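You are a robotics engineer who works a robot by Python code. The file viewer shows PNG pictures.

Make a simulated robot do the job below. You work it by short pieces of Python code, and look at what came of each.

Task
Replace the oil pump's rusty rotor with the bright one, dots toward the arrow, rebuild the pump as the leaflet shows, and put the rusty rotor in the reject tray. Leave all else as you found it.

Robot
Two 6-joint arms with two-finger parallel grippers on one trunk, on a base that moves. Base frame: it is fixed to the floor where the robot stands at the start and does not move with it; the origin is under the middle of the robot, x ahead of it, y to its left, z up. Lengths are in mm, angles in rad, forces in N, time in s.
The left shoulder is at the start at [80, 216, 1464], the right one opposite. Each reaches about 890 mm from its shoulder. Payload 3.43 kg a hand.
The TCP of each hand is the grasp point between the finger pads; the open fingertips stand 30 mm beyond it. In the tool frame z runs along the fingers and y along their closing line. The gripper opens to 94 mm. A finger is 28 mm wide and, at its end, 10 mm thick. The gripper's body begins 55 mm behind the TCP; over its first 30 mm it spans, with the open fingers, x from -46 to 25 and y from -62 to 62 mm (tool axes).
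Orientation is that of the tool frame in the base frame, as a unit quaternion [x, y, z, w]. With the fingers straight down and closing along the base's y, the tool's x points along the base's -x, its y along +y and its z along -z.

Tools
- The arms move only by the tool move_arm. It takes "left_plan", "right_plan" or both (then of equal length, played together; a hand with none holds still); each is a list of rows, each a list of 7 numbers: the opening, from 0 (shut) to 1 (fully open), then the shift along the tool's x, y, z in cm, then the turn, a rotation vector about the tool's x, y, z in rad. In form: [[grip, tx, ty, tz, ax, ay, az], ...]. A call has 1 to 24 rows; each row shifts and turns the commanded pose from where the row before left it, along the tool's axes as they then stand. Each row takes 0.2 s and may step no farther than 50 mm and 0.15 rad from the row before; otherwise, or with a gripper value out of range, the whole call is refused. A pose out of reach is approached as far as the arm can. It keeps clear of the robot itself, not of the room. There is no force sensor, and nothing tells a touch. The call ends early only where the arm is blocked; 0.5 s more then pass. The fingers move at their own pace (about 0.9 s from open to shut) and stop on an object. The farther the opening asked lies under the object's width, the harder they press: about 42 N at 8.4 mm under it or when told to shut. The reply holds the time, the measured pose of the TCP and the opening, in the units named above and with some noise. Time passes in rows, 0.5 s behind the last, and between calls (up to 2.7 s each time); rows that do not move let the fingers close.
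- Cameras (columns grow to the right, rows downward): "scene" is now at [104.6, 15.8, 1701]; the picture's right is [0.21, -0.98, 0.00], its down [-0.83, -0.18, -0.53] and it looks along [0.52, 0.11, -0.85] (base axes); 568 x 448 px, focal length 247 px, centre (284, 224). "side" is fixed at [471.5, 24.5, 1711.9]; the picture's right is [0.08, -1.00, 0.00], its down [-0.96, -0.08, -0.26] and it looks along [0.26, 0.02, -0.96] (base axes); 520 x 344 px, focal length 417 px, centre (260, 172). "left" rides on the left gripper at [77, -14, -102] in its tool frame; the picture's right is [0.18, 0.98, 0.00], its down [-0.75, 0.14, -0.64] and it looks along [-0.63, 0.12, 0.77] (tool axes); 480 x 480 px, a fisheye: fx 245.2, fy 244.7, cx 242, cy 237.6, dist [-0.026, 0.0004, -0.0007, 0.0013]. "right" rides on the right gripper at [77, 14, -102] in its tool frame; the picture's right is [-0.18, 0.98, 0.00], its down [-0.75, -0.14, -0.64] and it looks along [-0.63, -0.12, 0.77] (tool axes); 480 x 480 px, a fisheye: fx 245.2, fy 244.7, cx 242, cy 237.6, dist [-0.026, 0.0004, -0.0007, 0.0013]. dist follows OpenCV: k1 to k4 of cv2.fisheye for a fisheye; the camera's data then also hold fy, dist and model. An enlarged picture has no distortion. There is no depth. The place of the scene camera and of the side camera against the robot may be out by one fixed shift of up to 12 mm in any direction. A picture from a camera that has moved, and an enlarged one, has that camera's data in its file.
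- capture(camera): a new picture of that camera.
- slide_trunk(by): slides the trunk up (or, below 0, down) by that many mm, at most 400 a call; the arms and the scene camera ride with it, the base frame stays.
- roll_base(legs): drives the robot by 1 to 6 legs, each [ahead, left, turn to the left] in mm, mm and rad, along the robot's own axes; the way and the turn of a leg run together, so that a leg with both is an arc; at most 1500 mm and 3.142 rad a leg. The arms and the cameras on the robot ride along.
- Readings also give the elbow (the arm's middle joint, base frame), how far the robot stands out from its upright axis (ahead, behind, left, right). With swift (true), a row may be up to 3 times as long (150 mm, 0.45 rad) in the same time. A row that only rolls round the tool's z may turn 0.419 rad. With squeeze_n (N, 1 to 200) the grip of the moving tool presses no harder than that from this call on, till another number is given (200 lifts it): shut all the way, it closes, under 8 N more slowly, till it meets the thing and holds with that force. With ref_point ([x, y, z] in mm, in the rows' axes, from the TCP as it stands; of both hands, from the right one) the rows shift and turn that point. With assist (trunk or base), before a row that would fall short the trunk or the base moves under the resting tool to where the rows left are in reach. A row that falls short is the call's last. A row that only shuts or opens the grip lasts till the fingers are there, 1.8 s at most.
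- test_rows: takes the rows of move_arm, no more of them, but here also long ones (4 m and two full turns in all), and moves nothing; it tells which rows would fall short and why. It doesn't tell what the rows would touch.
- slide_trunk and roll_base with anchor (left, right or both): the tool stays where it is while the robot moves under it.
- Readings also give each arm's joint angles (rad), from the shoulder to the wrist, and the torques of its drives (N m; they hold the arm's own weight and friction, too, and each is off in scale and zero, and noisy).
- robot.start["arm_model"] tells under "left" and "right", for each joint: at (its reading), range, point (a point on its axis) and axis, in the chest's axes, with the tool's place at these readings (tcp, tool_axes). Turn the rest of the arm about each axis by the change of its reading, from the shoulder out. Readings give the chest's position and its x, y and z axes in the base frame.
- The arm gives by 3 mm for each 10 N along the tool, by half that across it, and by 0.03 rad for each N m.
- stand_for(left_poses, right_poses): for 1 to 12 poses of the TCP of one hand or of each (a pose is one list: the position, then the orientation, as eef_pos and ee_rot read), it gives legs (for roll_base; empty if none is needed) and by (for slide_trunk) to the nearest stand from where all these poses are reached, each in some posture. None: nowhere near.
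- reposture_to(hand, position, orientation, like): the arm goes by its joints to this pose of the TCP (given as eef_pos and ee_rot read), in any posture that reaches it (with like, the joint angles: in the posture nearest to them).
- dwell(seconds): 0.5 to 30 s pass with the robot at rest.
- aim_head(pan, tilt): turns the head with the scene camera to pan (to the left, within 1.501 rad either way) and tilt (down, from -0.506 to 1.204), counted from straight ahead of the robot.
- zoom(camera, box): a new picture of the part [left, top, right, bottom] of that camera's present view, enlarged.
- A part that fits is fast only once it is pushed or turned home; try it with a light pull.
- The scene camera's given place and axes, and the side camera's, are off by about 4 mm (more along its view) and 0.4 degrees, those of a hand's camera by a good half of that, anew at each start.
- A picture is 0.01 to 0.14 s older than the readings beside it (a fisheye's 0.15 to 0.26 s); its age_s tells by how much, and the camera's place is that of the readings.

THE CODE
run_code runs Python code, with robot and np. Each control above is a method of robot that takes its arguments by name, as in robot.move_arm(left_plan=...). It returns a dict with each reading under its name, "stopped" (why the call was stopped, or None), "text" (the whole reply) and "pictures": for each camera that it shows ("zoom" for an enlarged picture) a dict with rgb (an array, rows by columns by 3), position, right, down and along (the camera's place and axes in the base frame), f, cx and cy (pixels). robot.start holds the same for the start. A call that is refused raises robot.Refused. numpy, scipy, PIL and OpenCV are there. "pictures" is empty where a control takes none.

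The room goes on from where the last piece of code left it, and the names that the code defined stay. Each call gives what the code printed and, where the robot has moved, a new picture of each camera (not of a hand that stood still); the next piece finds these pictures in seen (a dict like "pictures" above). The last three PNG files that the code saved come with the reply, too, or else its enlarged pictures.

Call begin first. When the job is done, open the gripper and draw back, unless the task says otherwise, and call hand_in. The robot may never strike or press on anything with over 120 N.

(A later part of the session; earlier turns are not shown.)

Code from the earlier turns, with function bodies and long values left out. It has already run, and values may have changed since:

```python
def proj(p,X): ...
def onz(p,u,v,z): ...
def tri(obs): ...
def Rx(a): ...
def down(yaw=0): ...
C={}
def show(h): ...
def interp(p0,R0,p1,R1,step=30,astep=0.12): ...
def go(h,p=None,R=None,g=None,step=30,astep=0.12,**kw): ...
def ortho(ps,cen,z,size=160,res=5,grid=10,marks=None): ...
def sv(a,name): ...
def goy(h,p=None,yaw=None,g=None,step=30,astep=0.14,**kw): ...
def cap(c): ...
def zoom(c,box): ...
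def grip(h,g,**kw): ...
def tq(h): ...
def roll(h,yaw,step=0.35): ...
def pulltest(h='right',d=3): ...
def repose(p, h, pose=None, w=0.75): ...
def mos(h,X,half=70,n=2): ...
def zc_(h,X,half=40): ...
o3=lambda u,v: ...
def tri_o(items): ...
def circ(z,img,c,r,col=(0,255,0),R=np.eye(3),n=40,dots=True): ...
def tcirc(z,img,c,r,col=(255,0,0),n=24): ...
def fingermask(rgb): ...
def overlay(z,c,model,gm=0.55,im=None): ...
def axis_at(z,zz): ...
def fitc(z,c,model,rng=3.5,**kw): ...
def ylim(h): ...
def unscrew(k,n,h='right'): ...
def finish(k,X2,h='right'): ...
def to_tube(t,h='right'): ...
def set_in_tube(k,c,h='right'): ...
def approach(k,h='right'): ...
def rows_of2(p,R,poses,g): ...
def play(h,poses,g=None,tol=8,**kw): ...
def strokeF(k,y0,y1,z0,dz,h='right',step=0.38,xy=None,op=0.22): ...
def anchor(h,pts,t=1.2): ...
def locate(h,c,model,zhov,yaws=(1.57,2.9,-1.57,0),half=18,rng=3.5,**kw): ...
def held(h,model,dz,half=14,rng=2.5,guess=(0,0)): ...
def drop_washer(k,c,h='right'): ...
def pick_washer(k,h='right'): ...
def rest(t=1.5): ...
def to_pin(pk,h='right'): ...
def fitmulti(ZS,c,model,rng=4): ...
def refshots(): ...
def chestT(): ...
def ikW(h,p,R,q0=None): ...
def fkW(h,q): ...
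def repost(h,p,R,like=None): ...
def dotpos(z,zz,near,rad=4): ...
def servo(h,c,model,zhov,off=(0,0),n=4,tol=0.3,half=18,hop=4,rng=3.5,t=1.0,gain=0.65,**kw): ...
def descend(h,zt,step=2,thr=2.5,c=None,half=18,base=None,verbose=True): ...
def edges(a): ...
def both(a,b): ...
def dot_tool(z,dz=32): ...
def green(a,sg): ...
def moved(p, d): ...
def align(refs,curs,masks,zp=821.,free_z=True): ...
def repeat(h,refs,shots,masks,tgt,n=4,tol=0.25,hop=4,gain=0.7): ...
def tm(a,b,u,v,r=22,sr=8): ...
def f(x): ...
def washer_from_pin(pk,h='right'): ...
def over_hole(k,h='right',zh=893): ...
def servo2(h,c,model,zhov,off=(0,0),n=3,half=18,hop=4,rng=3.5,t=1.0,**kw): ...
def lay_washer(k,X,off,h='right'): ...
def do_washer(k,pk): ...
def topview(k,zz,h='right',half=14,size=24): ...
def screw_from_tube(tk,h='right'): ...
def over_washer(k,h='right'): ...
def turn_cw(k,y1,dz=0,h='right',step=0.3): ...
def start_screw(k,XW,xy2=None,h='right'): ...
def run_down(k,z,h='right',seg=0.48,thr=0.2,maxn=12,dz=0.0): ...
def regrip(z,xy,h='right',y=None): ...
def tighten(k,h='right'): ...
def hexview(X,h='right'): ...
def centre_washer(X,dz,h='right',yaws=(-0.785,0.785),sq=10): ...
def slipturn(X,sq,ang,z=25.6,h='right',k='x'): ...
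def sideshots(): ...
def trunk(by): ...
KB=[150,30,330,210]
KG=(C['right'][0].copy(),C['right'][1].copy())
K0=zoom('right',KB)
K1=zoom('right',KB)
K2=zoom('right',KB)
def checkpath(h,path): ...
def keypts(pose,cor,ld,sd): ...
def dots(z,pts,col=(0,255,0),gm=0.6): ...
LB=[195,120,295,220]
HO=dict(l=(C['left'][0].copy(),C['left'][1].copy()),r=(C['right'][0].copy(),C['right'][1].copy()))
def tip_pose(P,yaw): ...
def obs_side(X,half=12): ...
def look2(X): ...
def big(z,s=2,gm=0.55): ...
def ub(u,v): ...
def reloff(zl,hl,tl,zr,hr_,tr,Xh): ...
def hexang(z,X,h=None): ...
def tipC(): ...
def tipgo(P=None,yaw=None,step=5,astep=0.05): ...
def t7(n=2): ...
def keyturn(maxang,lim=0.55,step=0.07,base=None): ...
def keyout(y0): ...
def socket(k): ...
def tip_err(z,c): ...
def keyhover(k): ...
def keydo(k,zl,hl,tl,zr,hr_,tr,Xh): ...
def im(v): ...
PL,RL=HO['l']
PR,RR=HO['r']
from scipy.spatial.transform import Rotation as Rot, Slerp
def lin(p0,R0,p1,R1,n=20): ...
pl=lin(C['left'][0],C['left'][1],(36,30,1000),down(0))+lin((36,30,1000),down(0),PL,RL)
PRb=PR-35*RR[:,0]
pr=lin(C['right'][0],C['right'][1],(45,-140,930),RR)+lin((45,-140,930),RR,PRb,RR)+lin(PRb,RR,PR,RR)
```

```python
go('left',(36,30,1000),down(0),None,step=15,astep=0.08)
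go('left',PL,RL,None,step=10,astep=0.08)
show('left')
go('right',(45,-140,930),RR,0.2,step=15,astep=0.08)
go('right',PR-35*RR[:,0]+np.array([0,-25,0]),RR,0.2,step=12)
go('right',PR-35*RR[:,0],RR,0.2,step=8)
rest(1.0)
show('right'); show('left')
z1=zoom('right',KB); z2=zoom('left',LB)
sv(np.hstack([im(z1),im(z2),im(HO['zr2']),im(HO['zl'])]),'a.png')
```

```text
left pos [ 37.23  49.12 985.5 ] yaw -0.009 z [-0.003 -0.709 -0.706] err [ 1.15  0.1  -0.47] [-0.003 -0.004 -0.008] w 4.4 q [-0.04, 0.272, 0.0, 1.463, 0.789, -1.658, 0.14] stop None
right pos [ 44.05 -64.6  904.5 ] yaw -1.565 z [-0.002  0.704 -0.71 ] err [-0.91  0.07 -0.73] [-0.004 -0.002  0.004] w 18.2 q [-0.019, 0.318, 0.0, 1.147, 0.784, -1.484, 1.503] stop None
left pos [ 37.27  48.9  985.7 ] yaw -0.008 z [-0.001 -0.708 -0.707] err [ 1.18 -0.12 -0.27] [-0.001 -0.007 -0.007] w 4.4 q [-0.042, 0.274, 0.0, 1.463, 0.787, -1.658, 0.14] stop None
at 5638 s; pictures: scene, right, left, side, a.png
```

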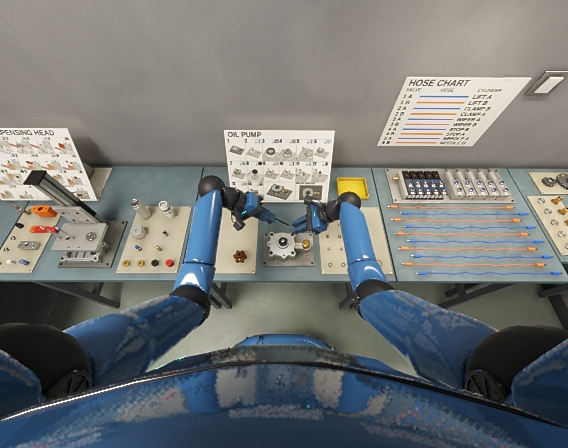

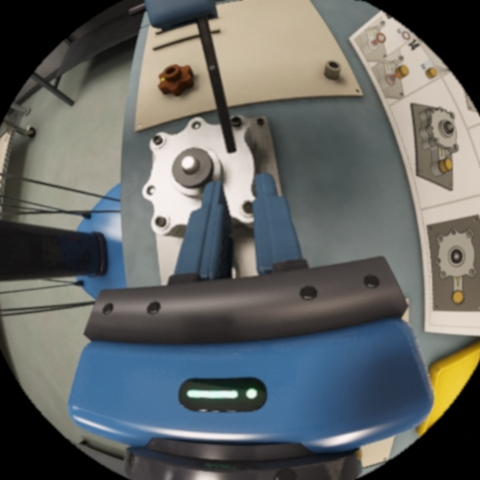

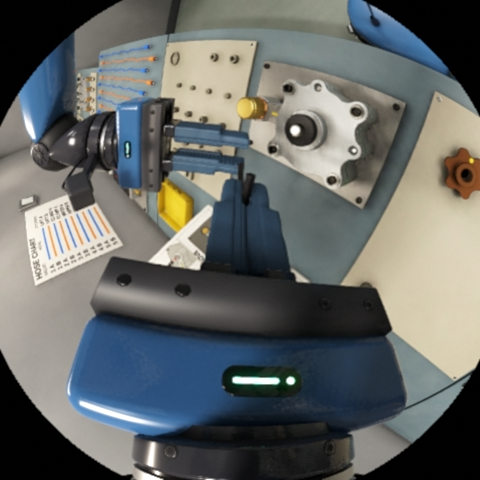

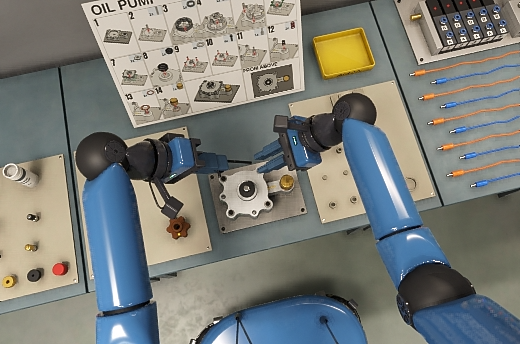

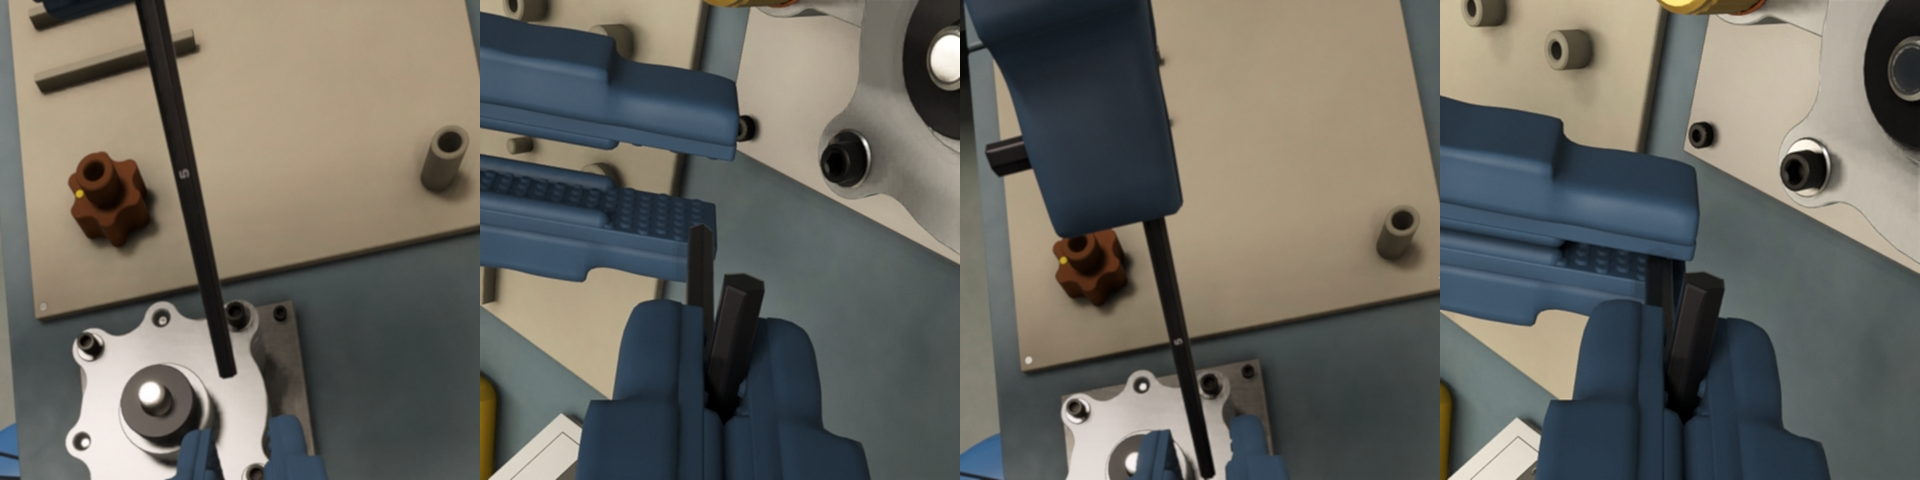

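```python
go('right',PR-18*RR[:,0],RR,0.2,step=6)
rest(0.6)
z0=zoom('right',[195,140,275,220])
go('right',PR,RR,0.2,step=5)
rest(1.0)
show('right'); show('left')
z1=zoom('right',KB); z2=zoom('left',LB); z3=zoom('right',[195,140,275,220])
sv(np.vstack([np.hstack([im(z1),im(z3),im(z2)]),np.hstack([im(HO['zr2']),im(HO['zr3']),im(HO['zl2'])])]),'a.png')
```

```text
right pos [ 43.23 -39.53 929.5 ] yaw -1.565 z [-0.002  0.704 -0.71 ] err [-1.73  0.39 -0.49] [-0.004 -0.002  0.004] w 18.2 q [-0.072, 0.304, 0.0, 1.246, 0.78, -1.508, 1.6] stop None
left pos [ 37.27  48.9  985.7 ] yaw -0.009 z [-0.003 -0.707 -0.707] err [ 1.18 -0.12 -0.27] [-0.001 -0.005 -0.008] w 4.4 q [-0.042, 0.272, 0.0, 1.463, 0.787, -1.658, 0.14] stop None
at 5641 s; pictures: scene, right, side, a.png
```

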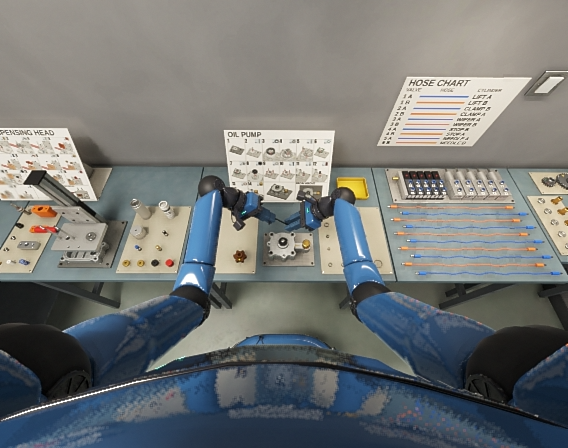

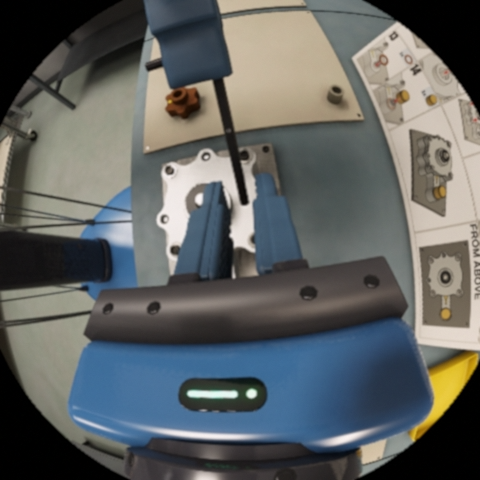

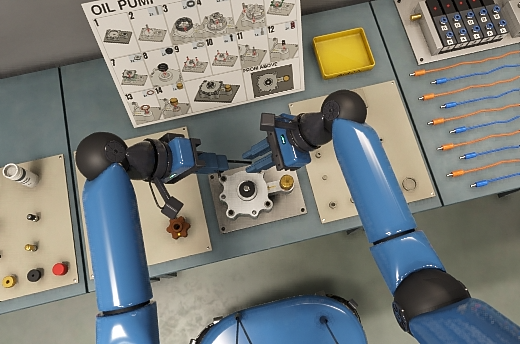

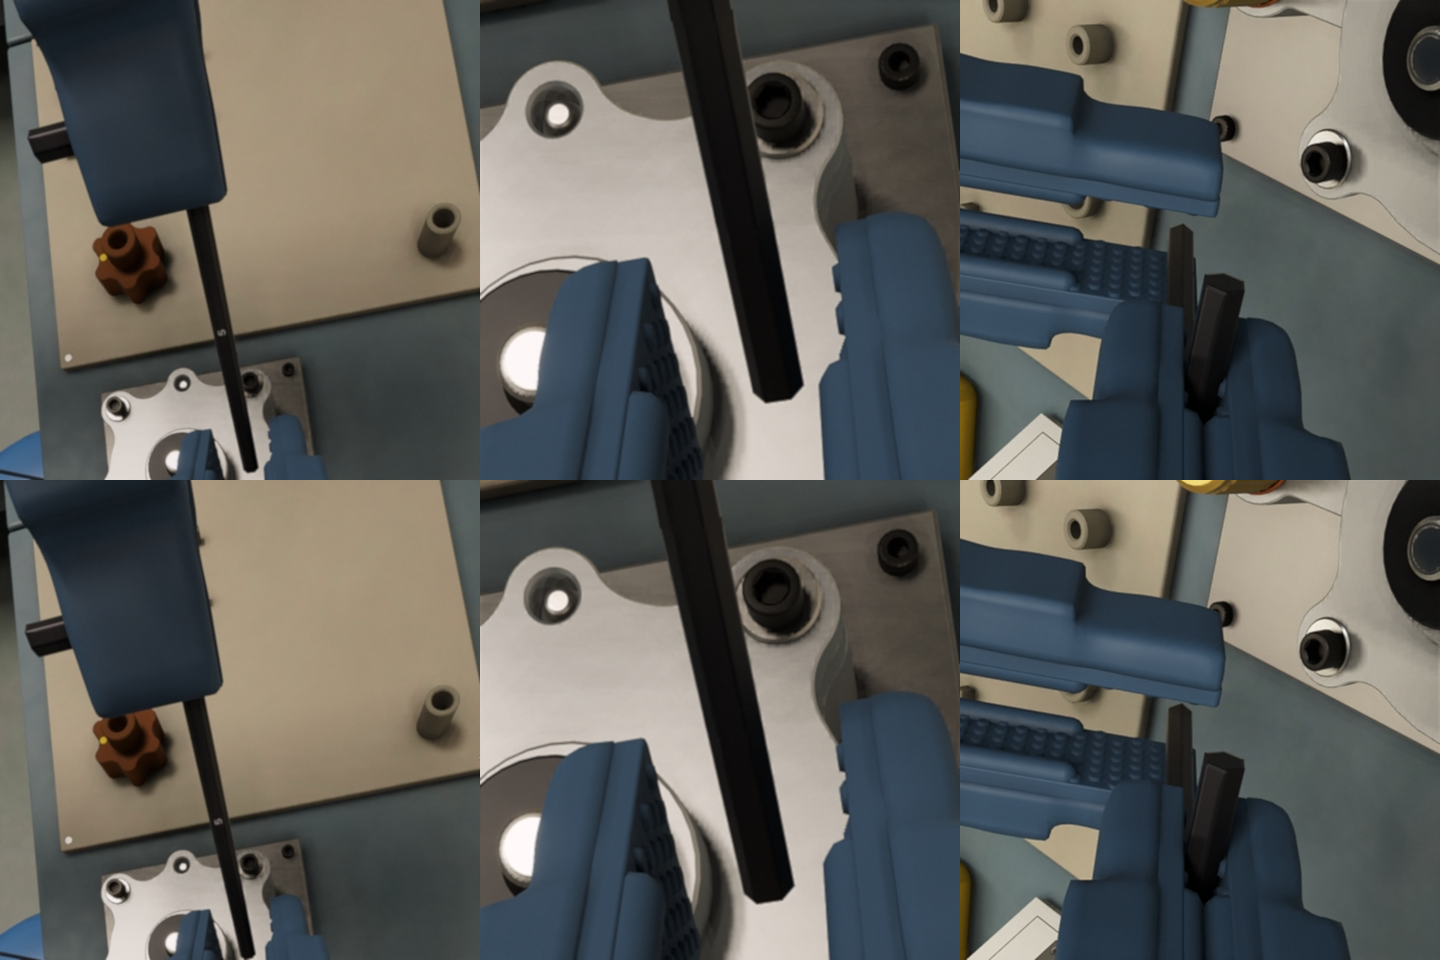

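```python
PR2=PR+np.array([1.6,0,0])+2.5*RR[:,0]
go('right',PR2-6*RR[:,0]+np.array([1.5,0,0]),RR,0.2,step=5)
go('right',PR2,RR,0.2,step=3)
rest(1.0)
show('right')
z1=zoom('right',KB); z2=zoom('left',LB); z3=zoom('right',[195,140,275,220])
sv(np.vstack([np.hstack([im(z1),im(z3),im(z2)]),np.hstack([im(HO['zr2']),im(HO['zr3']),im(HO['zl2'])])]),'a.png')
```

```text
right pos [ 45.12 -39.2  931.8 ] yaw -1.565 z [-0.002  0.704 -0.71 ] err [-1.44 -1.04  0.05] [-0.004 -0.002  0.004] w 18.2 q [-0.077, 0.307, 0.0, 1.246, 0.78, -1.508, 1.606] stop None
at 5644 s; pictures: scene, side, a.png
```

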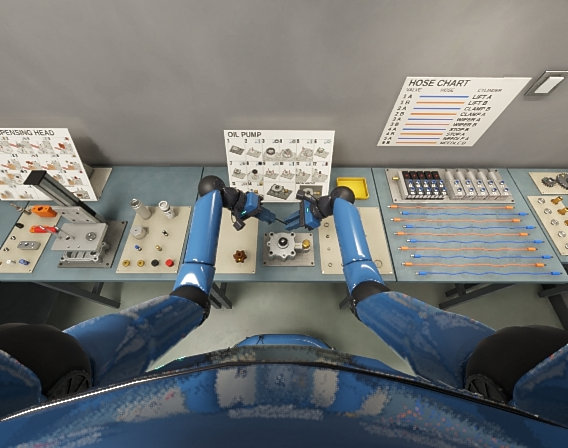

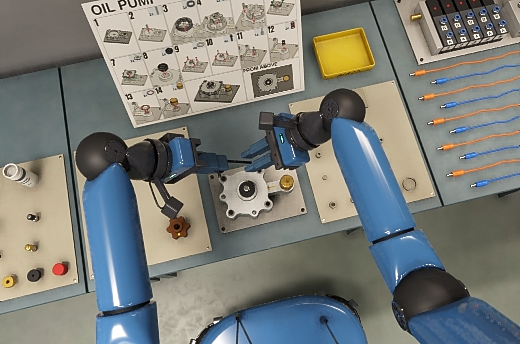

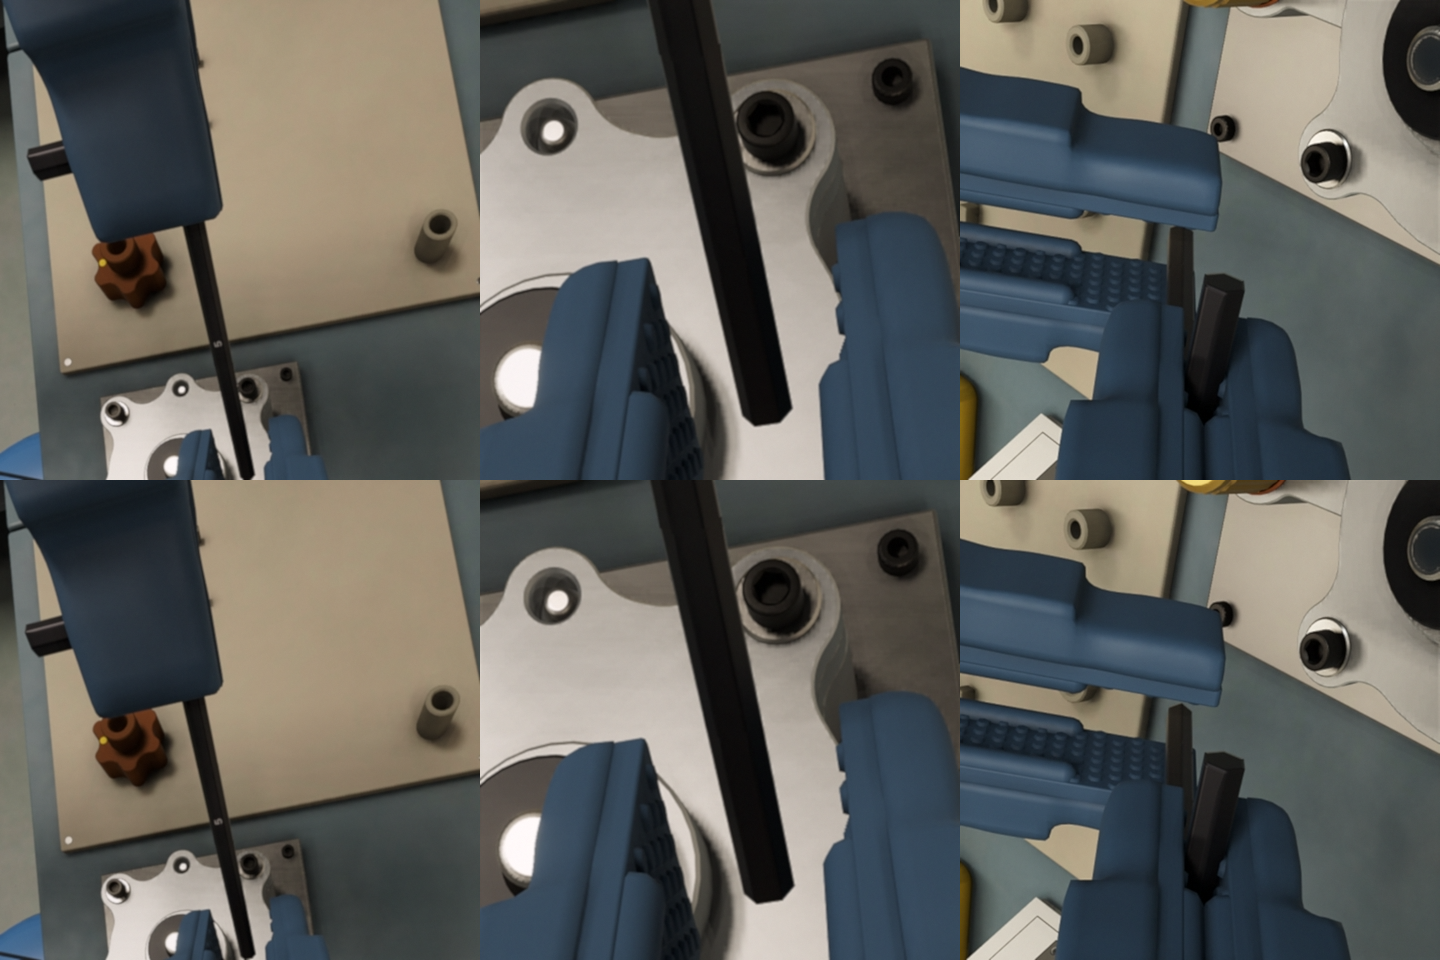

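```python
grip('right',0.0,squeeze_n=200)
rest(1.0)
show('right'); show('left')
z1=zoom('right',KB); z2=zoom('left',LB)
sv(np.vstack([np.hstack([im(z1),im(z2)]),np.hstack([im(HO['zr']),im(HO['zl'])])]),'a.png')
```

```text
right pos [ 45.19 -39.32 931.8 ] yaw -1.562 z [-0.001  0.707 -0.707] err [-1.38 -1.17  0.05] [-0.    -0.004  0.005] w 4.4 q [-0.073, 0.309, 0.0, 1.241, 0.785, -1.508, 1.602] stop None
left pos [ 37.55  49.12 986.  ] yaw -0.008 z [ 0.001 -0.706 -0.708] err [1.46 0.1  0.03] [ 0.001 -0.009 -0.007] w 4.4 q [-0.04, 0.272, 0.0, 1.464, 0.787, -1.656, 0.14] stop None
at 5646 s; pictures: scene, right, side, a.png
```

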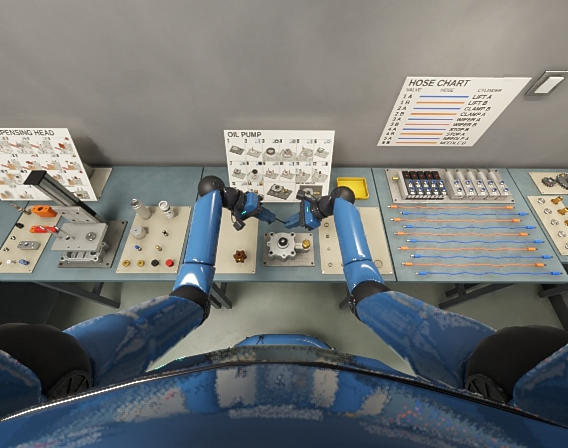

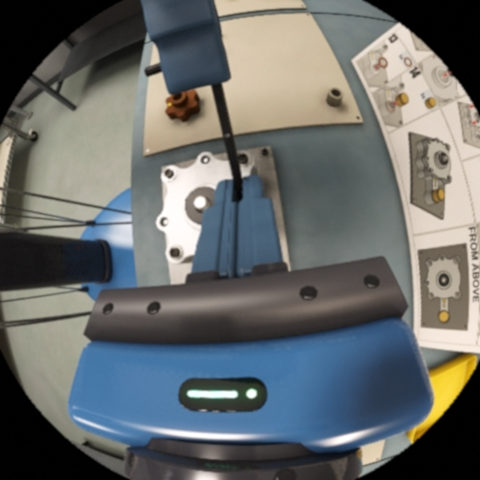

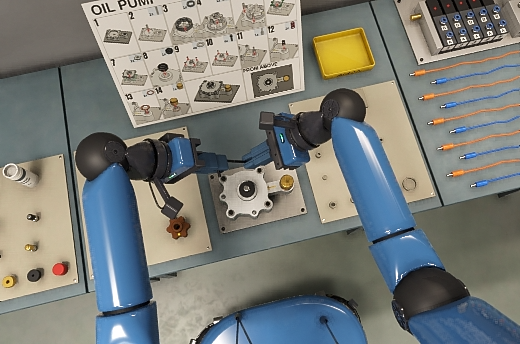

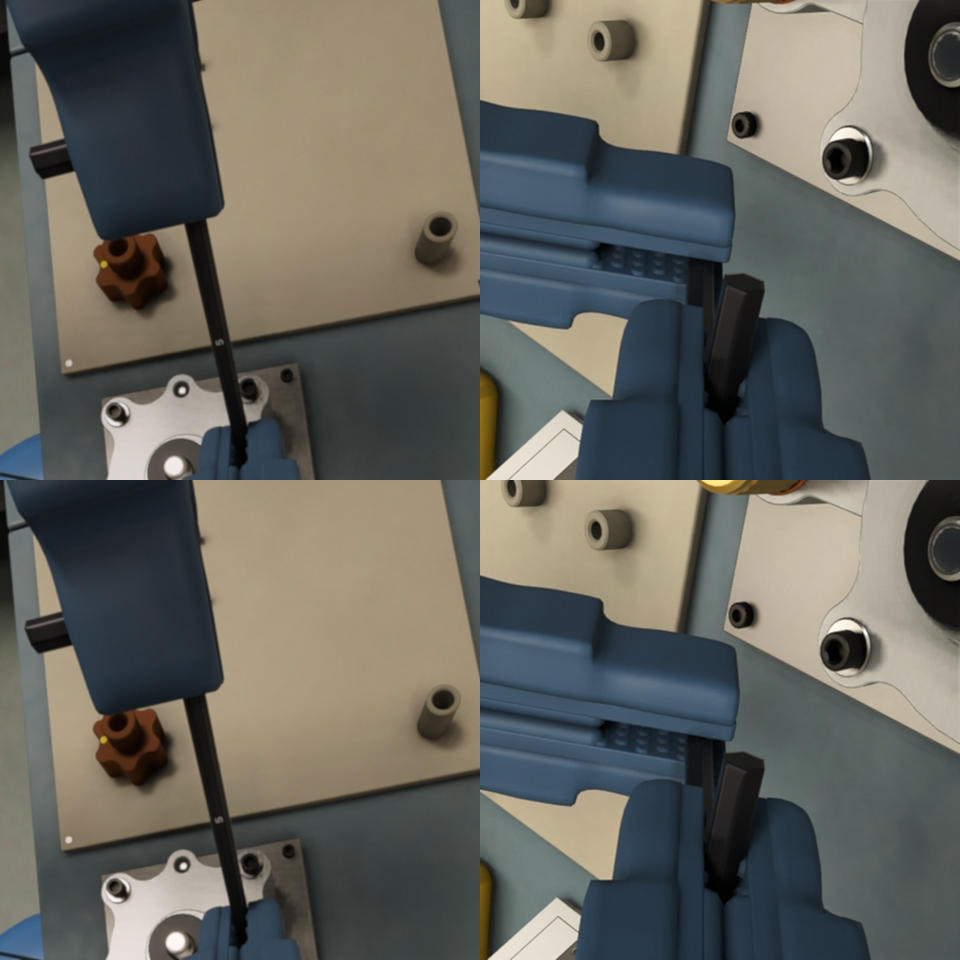

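```python
grip('left',0.26)
rest(0.8)
z0=zoom('right',KB)
go('left',PL-45*RL[:,2],RL,0.26,step=8)
rest(0.5)
show('left'); show('right')
z1=zoom('right',KB); z2=zoom('left',LB)
sv(np.hstack([im(z0),im(z1),im(K2),im(z2)]),'a.png')
```

```text
left pos [  36.48   80.58 1017.6 ] yaw -0.005 z [-0.005 -0.707 -0.707] err [ 0.46 -0.24 -0.21] [ 0.     0.001 -0.004] w 24.3 q [0.026, 0.281, 0.0, 1.55, 0.806, -1.775, 0.168] stop None
right pos [ 45.44 -39.2  931.9 ] yaw -1.562 z [-0.002  0.706 -0.708] err [-1.12 -1.04  0.15] [-0.001 -0.003  0.006] w 4.4 q [-0.075, 0.309, 0.0, 1.243, 0.785, -1.506, 1.602] stop None
at 5649 s; pictures: scene, left, side, a.png
```

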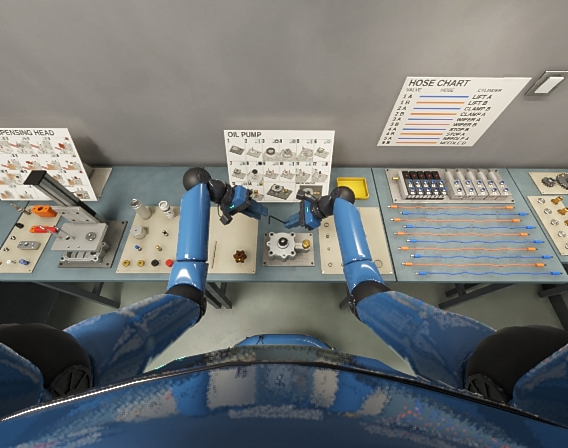

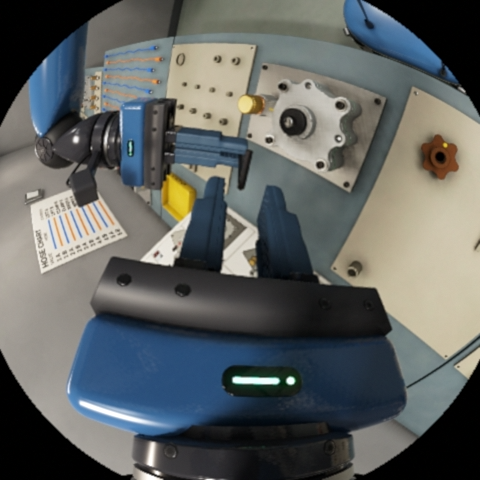

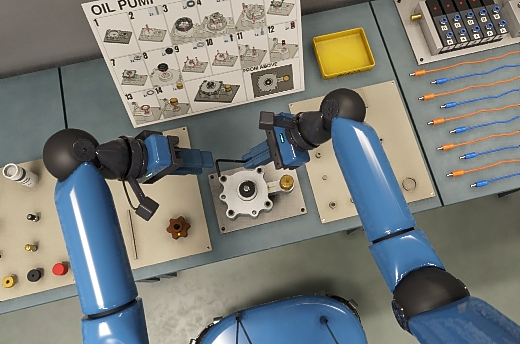

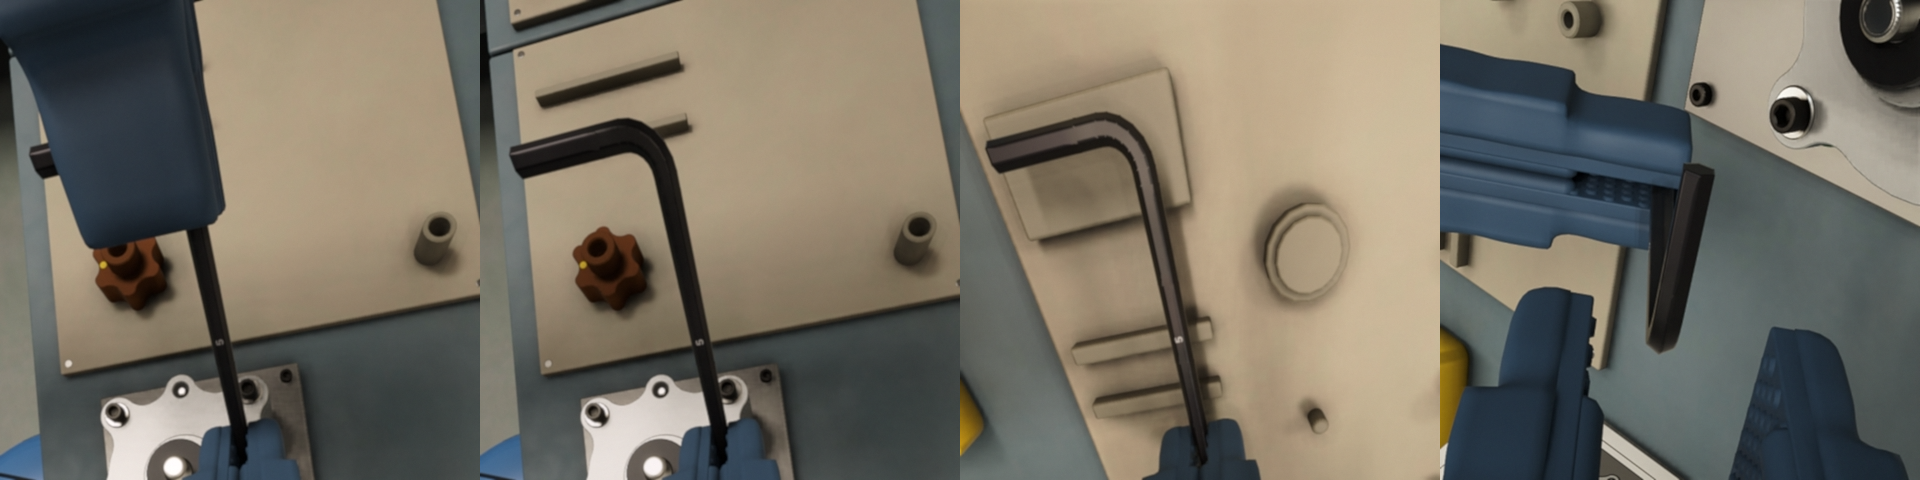

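```python
go('left',(30,200,1010),Rx(-0.5)@down(0),0.4,step=20,astep=0.08)
go('left',(-10,260,990),down(0),0.4,step=20,astep=0.08)
show('left')
go('right',(45,-120,945),RR,0.0,step=15)
go('right',(30,-210,965),down(-np.pi/2),0.0,step=15,astep=0.08)
goy('right',(30,-230,965),np.pi/2,0.0,astep=0.12)
show('right')
trunk(-55)
go('left',(-10,260,985),down(0),0.4,step=20)
go('right',(40,-237,955),down(np.pi/2),0.0,step=20)
trunk(-55)
go('left',(-10,260,930),down(0),0.4,step=20)
show('left');show('right')
```

```text
left pos [-10.13 261.32 990.  ] yaw -0.002 z [ 0.002 -0.    -1.   ] err [-0.1   1.27 -0.04] [-0.001 -0.002 -0.002] w 37.1 q [0.115, 0.18, 0.0, 1.796, 0.0, -1.972, -0.113] stop None
right pos [  28.99 -230.32  965.5 ] yaw 1.574 z [ 0.002  0.004 -1.   ] err [-1.   -0.36  0.47] [ 0.004 -0.002  0.003] w 4.4 q [0.03, 0.264, 0.0, 1.602, 0.003, -1.862, -1.604] stop None
trunk [192.6, -81.3, 1399.8] None
left pos [ -7.84 260.26 933.6 ] yaw -0.002 z [ 0.002 -0.    -1.   ] err [ 2.18  0.22 -1.44] [-0.001 -0.002 -0.002] w 37.1 q [0.115, 0.182, 0.0, 1.791, 0.0, -1.969, -0.113] stop None
right pos [  28.96 -230.1   910.4 ] yaw 1.572 z [ 0.004  0.001 -1.   ] err [-1.04 -0.13  0.37] [ 0.001 -0.005  0.001] w 4.4 q [0.03, 0.262, 0.0, 1.597, 0.003, -1.855, -1.602] stop None
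STOPPED None 34.84759564152192 0.010445205801524176
left pos [ -7.36 259.79 950.3 ] yaw -0.002 z [ 0.01  0.   -1.  ] err [  2.66  -0.24 -34.74] [ 0.    -0.01  -0.002] w 37.1 q [0.115, 0.192, 0.0, 1.826, 0.002, -2.007, -0.113] stop None
Traceback (most recent call last):
  File "code124", line 9, in <module>
    go('left',(-10,260,985),down(0),0.4,step=20)
    ~~^^^^^^^^^^^^^^^^^^^^^^^^^^^^^^^^^^^^^^^^^^
  File "code10", line 48, in go
    return play(h,interp(*C[h],p,R,step,astep),g,**kw)
  File "code40", line 19, in play
    print('STOPPED',r['stopped'],e,er); show(h); C[h]=tcp(h) if h in MT else meas(h); PAIRS[h]=[]; raise Stop(r['stopped'])
                                                                                                   ^^^^^^^^^^^^^^^^^^^^^^^^
Stop: None
at 5666 s; pictures: scene, right, left, side
```

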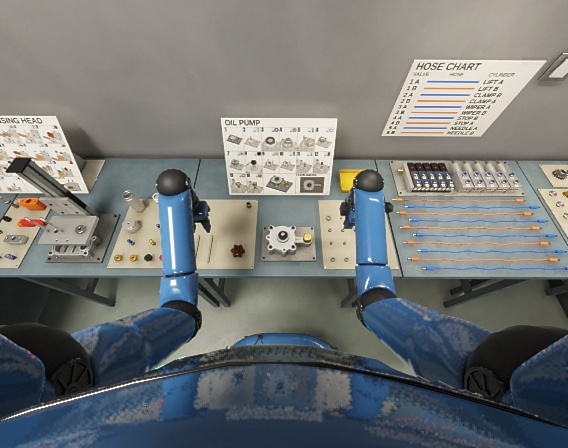

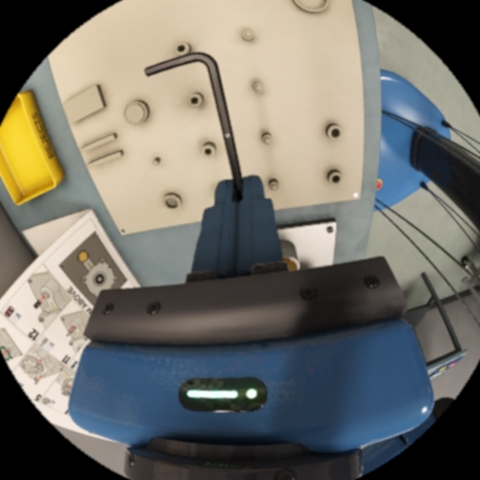

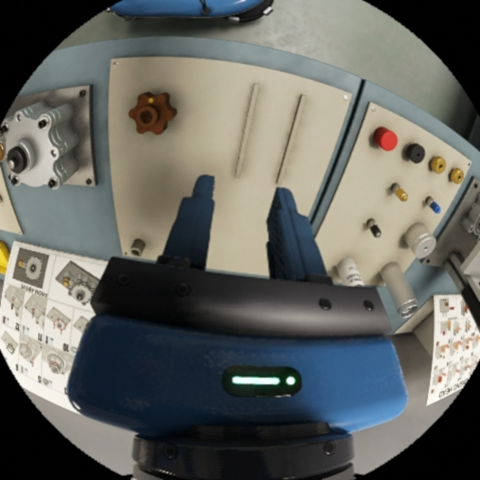

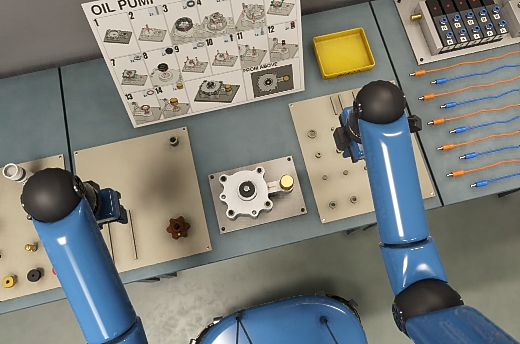

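```python
go('left',(-10,260,945),down(0),0.4,step=20)
checkpath('right',lin(C['right'][0],C['right'][1],(60,-237,935),down(np.pi/2)))
go('right',(60,-237,935),down(np.pi/2),0.0,step=20)
trunk(-56)
checkpath('right',lin(C['right'][0],C['right'][1],KG[0]+np.array([0,0,30]),KG[1])+lin(KG[0]+np.array([0,0,30]),KG[1],KG[0],KG[1]))
```

```text
right path ok True margin 0.12 [ 0.04  0.37  0.    1.52 -0.   -1.89 -1.61]
trunk [194.7, -80.3, 1344.6] None
left pos [-10.56 259.67 887.1 ] yaw -0.002 z [ 0.001  0.008 -1.   ] err [-0.58 -0.29 -1.93] [ 0.008 -0.002 -0.002] w 37.1 q [0.112, 0.183, 0.0, 1.817, -0.009, -1.997, -0.113] stop None
right pos [  58.21 -237.78  879.5 ] yaw 1.572 z [ 0.003  0.002 -1.   ] err [-1.79 -0.73  0.47] [ 0.003 -0.004  0.001] w 4.4 q [0.042, 0.358, 0.0, 1.539, 0.003, -1.895, -1.614] stop None
right path ok True margin 0.13 [ 0.03  0.7   0.    0.78 -0.   -1.48 -1.61]
at 5671 s; pictures: scene, right, left, side
```

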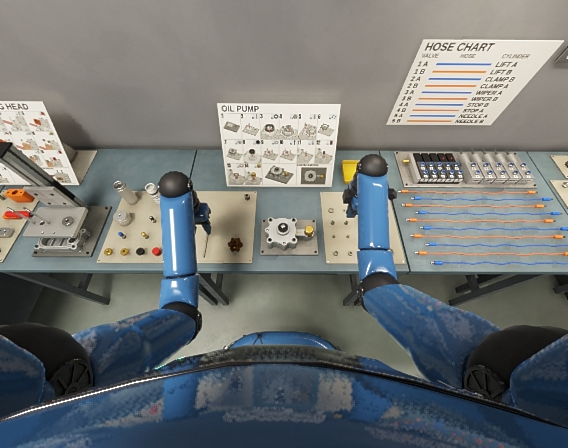

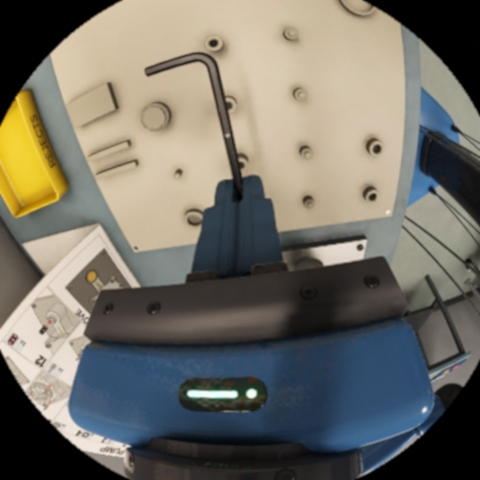

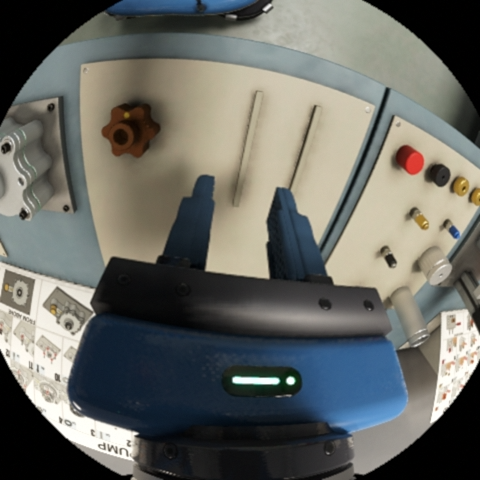

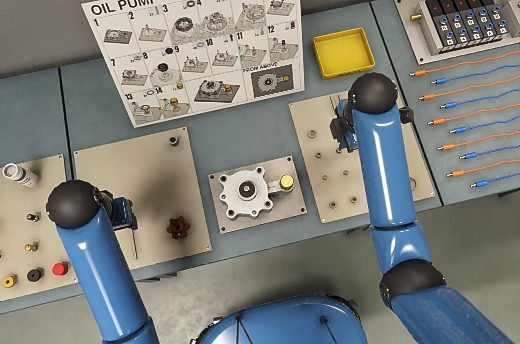

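```python
go('right',KG[0]+np.array([0,0,40]),KG[1],0.0,step=15)
go('right',KG[0]+np.array([0,0,15]),KG[1],0.0,step=6)
rest(1.0); show('right')
print(K1['tool'],K2['tool'])
z1=zoom('right',KB)
sv(np.hstack([im(z1),im(K2),im(K1)]),'a.png')
```

```text
right pos [ 156.9  -235.87  837.  ] yaw 1.572 z [ 0.004  0.001 -1.   ] err [-1.6   1.56  1.7 ] [ 0.001 -0.005  0.001] w 4.4 q [0.035, 0.679, 0.0, 0.871, 0.003, -1.546, -1.607] stop None
(array([ 158.341, -237.926,  820.07 ]), array([[ 0.   , -1.   , -0.003],
       [-1.   , -0.   ,  0.   ],
       [-0.   ,  0.003, -1.   ]])) (array([ 158.101, -237.782,  837.398]), array([[-0.001, -1.   , -0.   ],
       [-1.   ,  0.001, -0.001],
       [ 0.001,  0.   , -1.   ]]))
at 5675 s; pictures: scene, right, side, a.png
```

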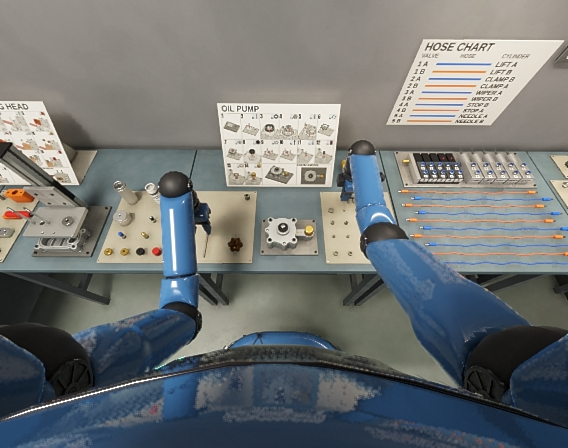

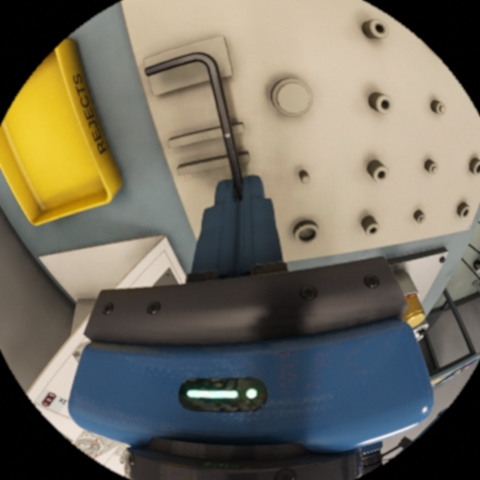

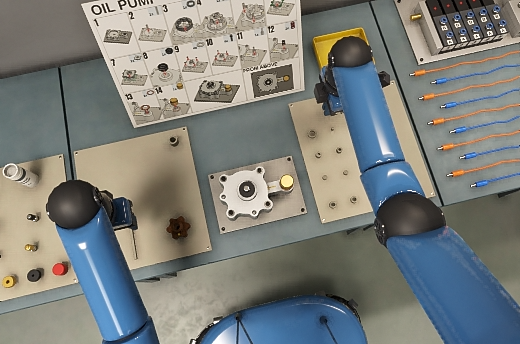

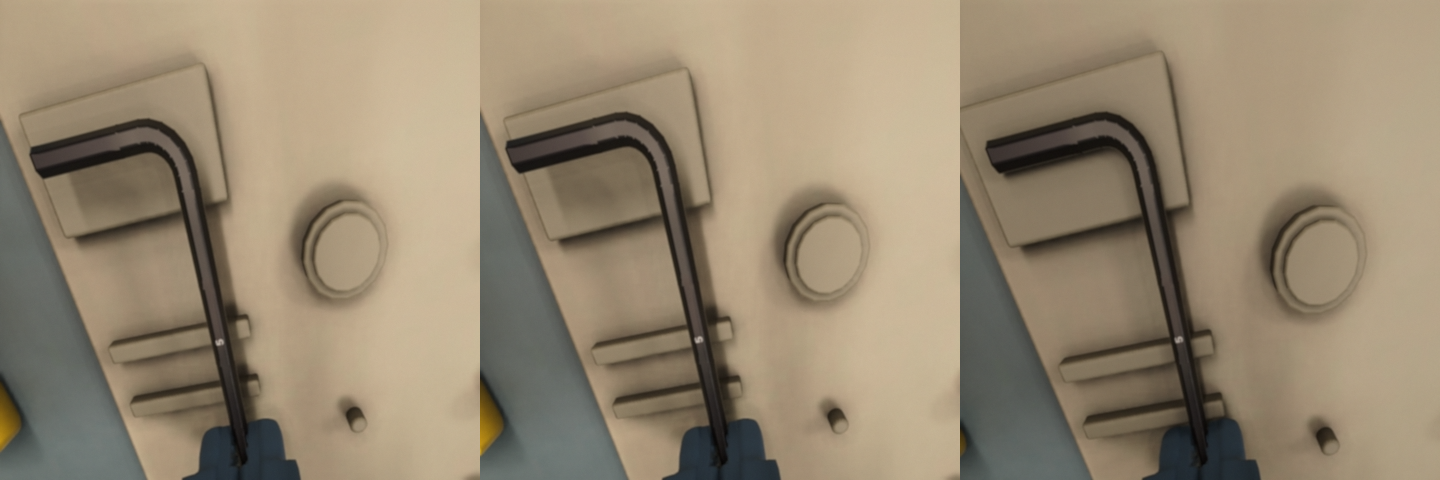

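```python
tgt=KG[0]+np.array([1.3,-2.2,0])
go('right',tgt+np.array([0,0,8]),KG[1],0.0,step=4)
rest(0.8); show('right'); print(tq('right'))
for dz in [5,3,1.5,0]:
    go('right',tgt+np.array([0,0,dz]),KG[1],0.0,step=2)
    rest(0.5); show('right'); print(tq('right'))
z1=zoom('right',KB)
sv(np.hstack([im(z1),im(K1)]),'a.png')
```

```text
right pos [ 158.42 -239.94  827.5 ] yaw 1.572 z [ 0.004  0.001 -1.   ] err [-1.37 -0.3  -0.8 ] [ 0.001 -0.005  0.001] w 4.4 q [0.038, 0.691, 0.0, 0.826, 0.003, -1.513, -1.611] stop None
[-0.08 28.16  0.53  6.43 -0.05  0.    0.03]
right pos [ 158.67 -240.12  825.5 ] yaw 1.572 z [ 0.004  0.001 -1.   ] err [-1.12 -0.49  0.2 ] [ 0.001 -0.005  0.001] w 4.4 q [0.038, 0.695, 0.0, 0.81, 0.003, -1.501, -1.611] stop None
[ 0.   28.03  0.61  5.76 -0.04 -0.06  0.  ]
right pos [ 159.18 -240.5   823.6 ] yaw 1.572 z [ 0.004  0.001 -1.   ] err [-0.61 -0.87  0.3 ] [ 0.001 -0.005  0.001] w 4.4 q [0.038, 0.693, 0.0, 0.805, 0.003, -1.496, -1.611] stop None
[-0.14 28.33  0.17  5.74 -0.03 -0.03 -0.02]
right pos [ 158.82 -239.33  821.7 ] yaw 1.572 z [ 0.004  0.001 -1.   ] err [-0.97  0.3  -0.1 ] [ 0.001 -0.005  0.001] w 4.4 q [0.038, 0.696, 0.0, 0.796, 0.003, -1.489, -1.611] stop None
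[-0.47 28.35  0.57  5.91 -0.01 -0.02  0.  ]
right pos [ 158.38 -239.72  820.8 ] yaw 1.572 z [ 0.002  0.001 -1.   ] err [-1.41 -0.08  0.5 ] [ 0.002 -0.002  0.001] w 4.4 q [0.037, 0.698, 0.0, 0.789, 0.002, -1.484, -1.611] stop None
[ 0.05 27.41  0.34  5.71  0.11  0.04 -0.03]
at 5681 s; pictures: scene, right, side, a.png
```

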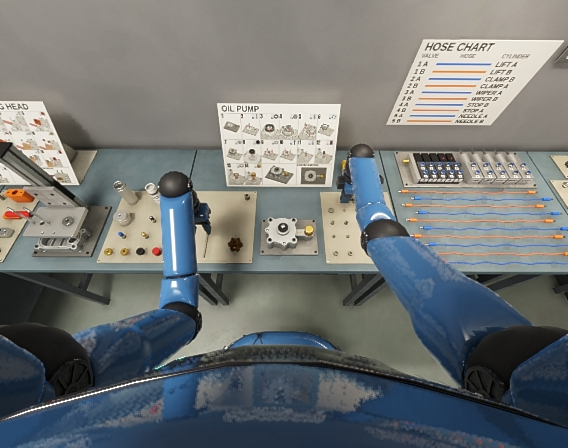

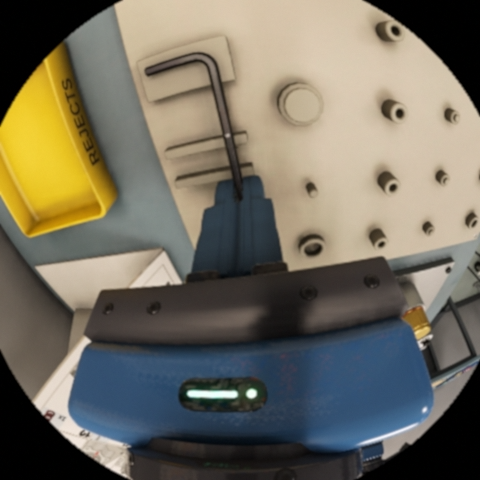

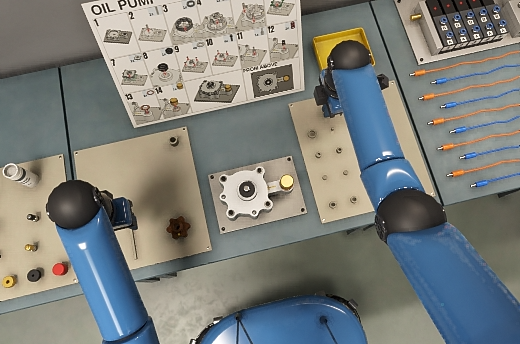

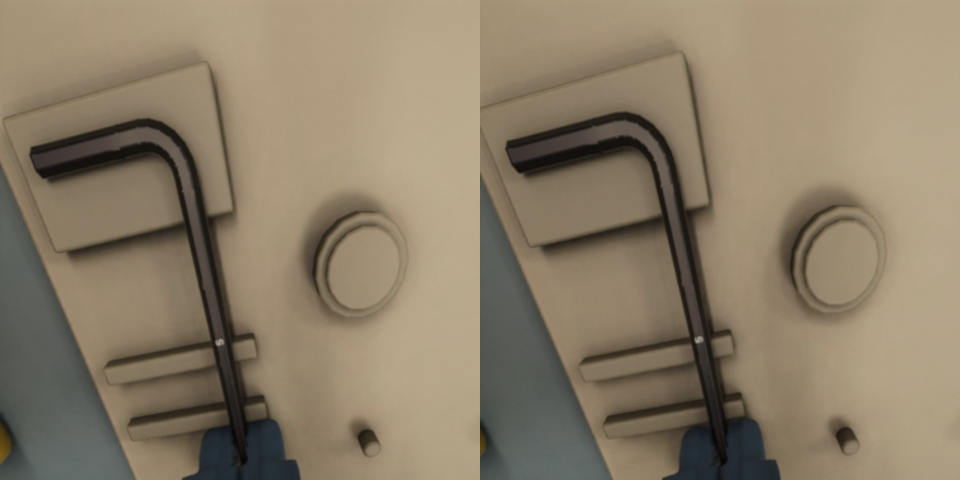

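```python
grip('right',0.2)
rest(0.8)
z0=zoom('right',KB)
go('right',tgt+np.array([0,0,20]),KG[1],0.2,step=5)
go('right',tgt+np.array([0,0,55]),KG[1],0.2,step=12)
rest(0.8); show('right')
z1=zoom('right',KB)
sv(np.hstack([im(z0),im(K0),im(z1)]),'a.png')
T1=cap('right')
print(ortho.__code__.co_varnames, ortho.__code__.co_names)
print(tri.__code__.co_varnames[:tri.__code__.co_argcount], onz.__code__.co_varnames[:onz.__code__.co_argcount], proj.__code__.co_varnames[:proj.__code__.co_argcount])
o=ortho(T1,(290,-317),805,size=200,res=4,grid=20)
print(type(o))
sv(o,'b.png')
```

```text
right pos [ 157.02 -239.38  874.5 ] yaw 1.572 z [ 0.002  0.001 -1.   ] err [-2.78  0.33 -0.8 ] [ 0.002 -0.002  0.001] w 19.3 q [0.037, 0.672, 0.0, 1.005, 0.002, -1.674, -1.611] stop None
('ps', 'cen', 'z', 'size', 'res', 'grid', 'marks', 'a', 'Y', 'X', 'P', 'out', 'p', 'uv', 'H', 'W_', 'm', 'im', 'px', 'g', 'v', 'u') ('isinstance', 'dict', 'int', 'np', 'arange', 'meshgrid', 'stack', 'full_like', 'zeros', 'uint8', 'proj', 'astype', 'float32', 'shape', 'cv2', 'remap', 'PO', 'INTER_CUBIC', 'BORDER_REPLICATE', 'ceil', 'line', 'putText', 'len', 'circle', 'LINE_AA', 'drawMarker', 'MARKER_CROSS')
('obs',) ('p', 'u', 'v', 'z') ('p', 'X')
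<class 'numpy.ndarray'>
at 5685 s; pictures: scene, right, side, a.png, b.png
```

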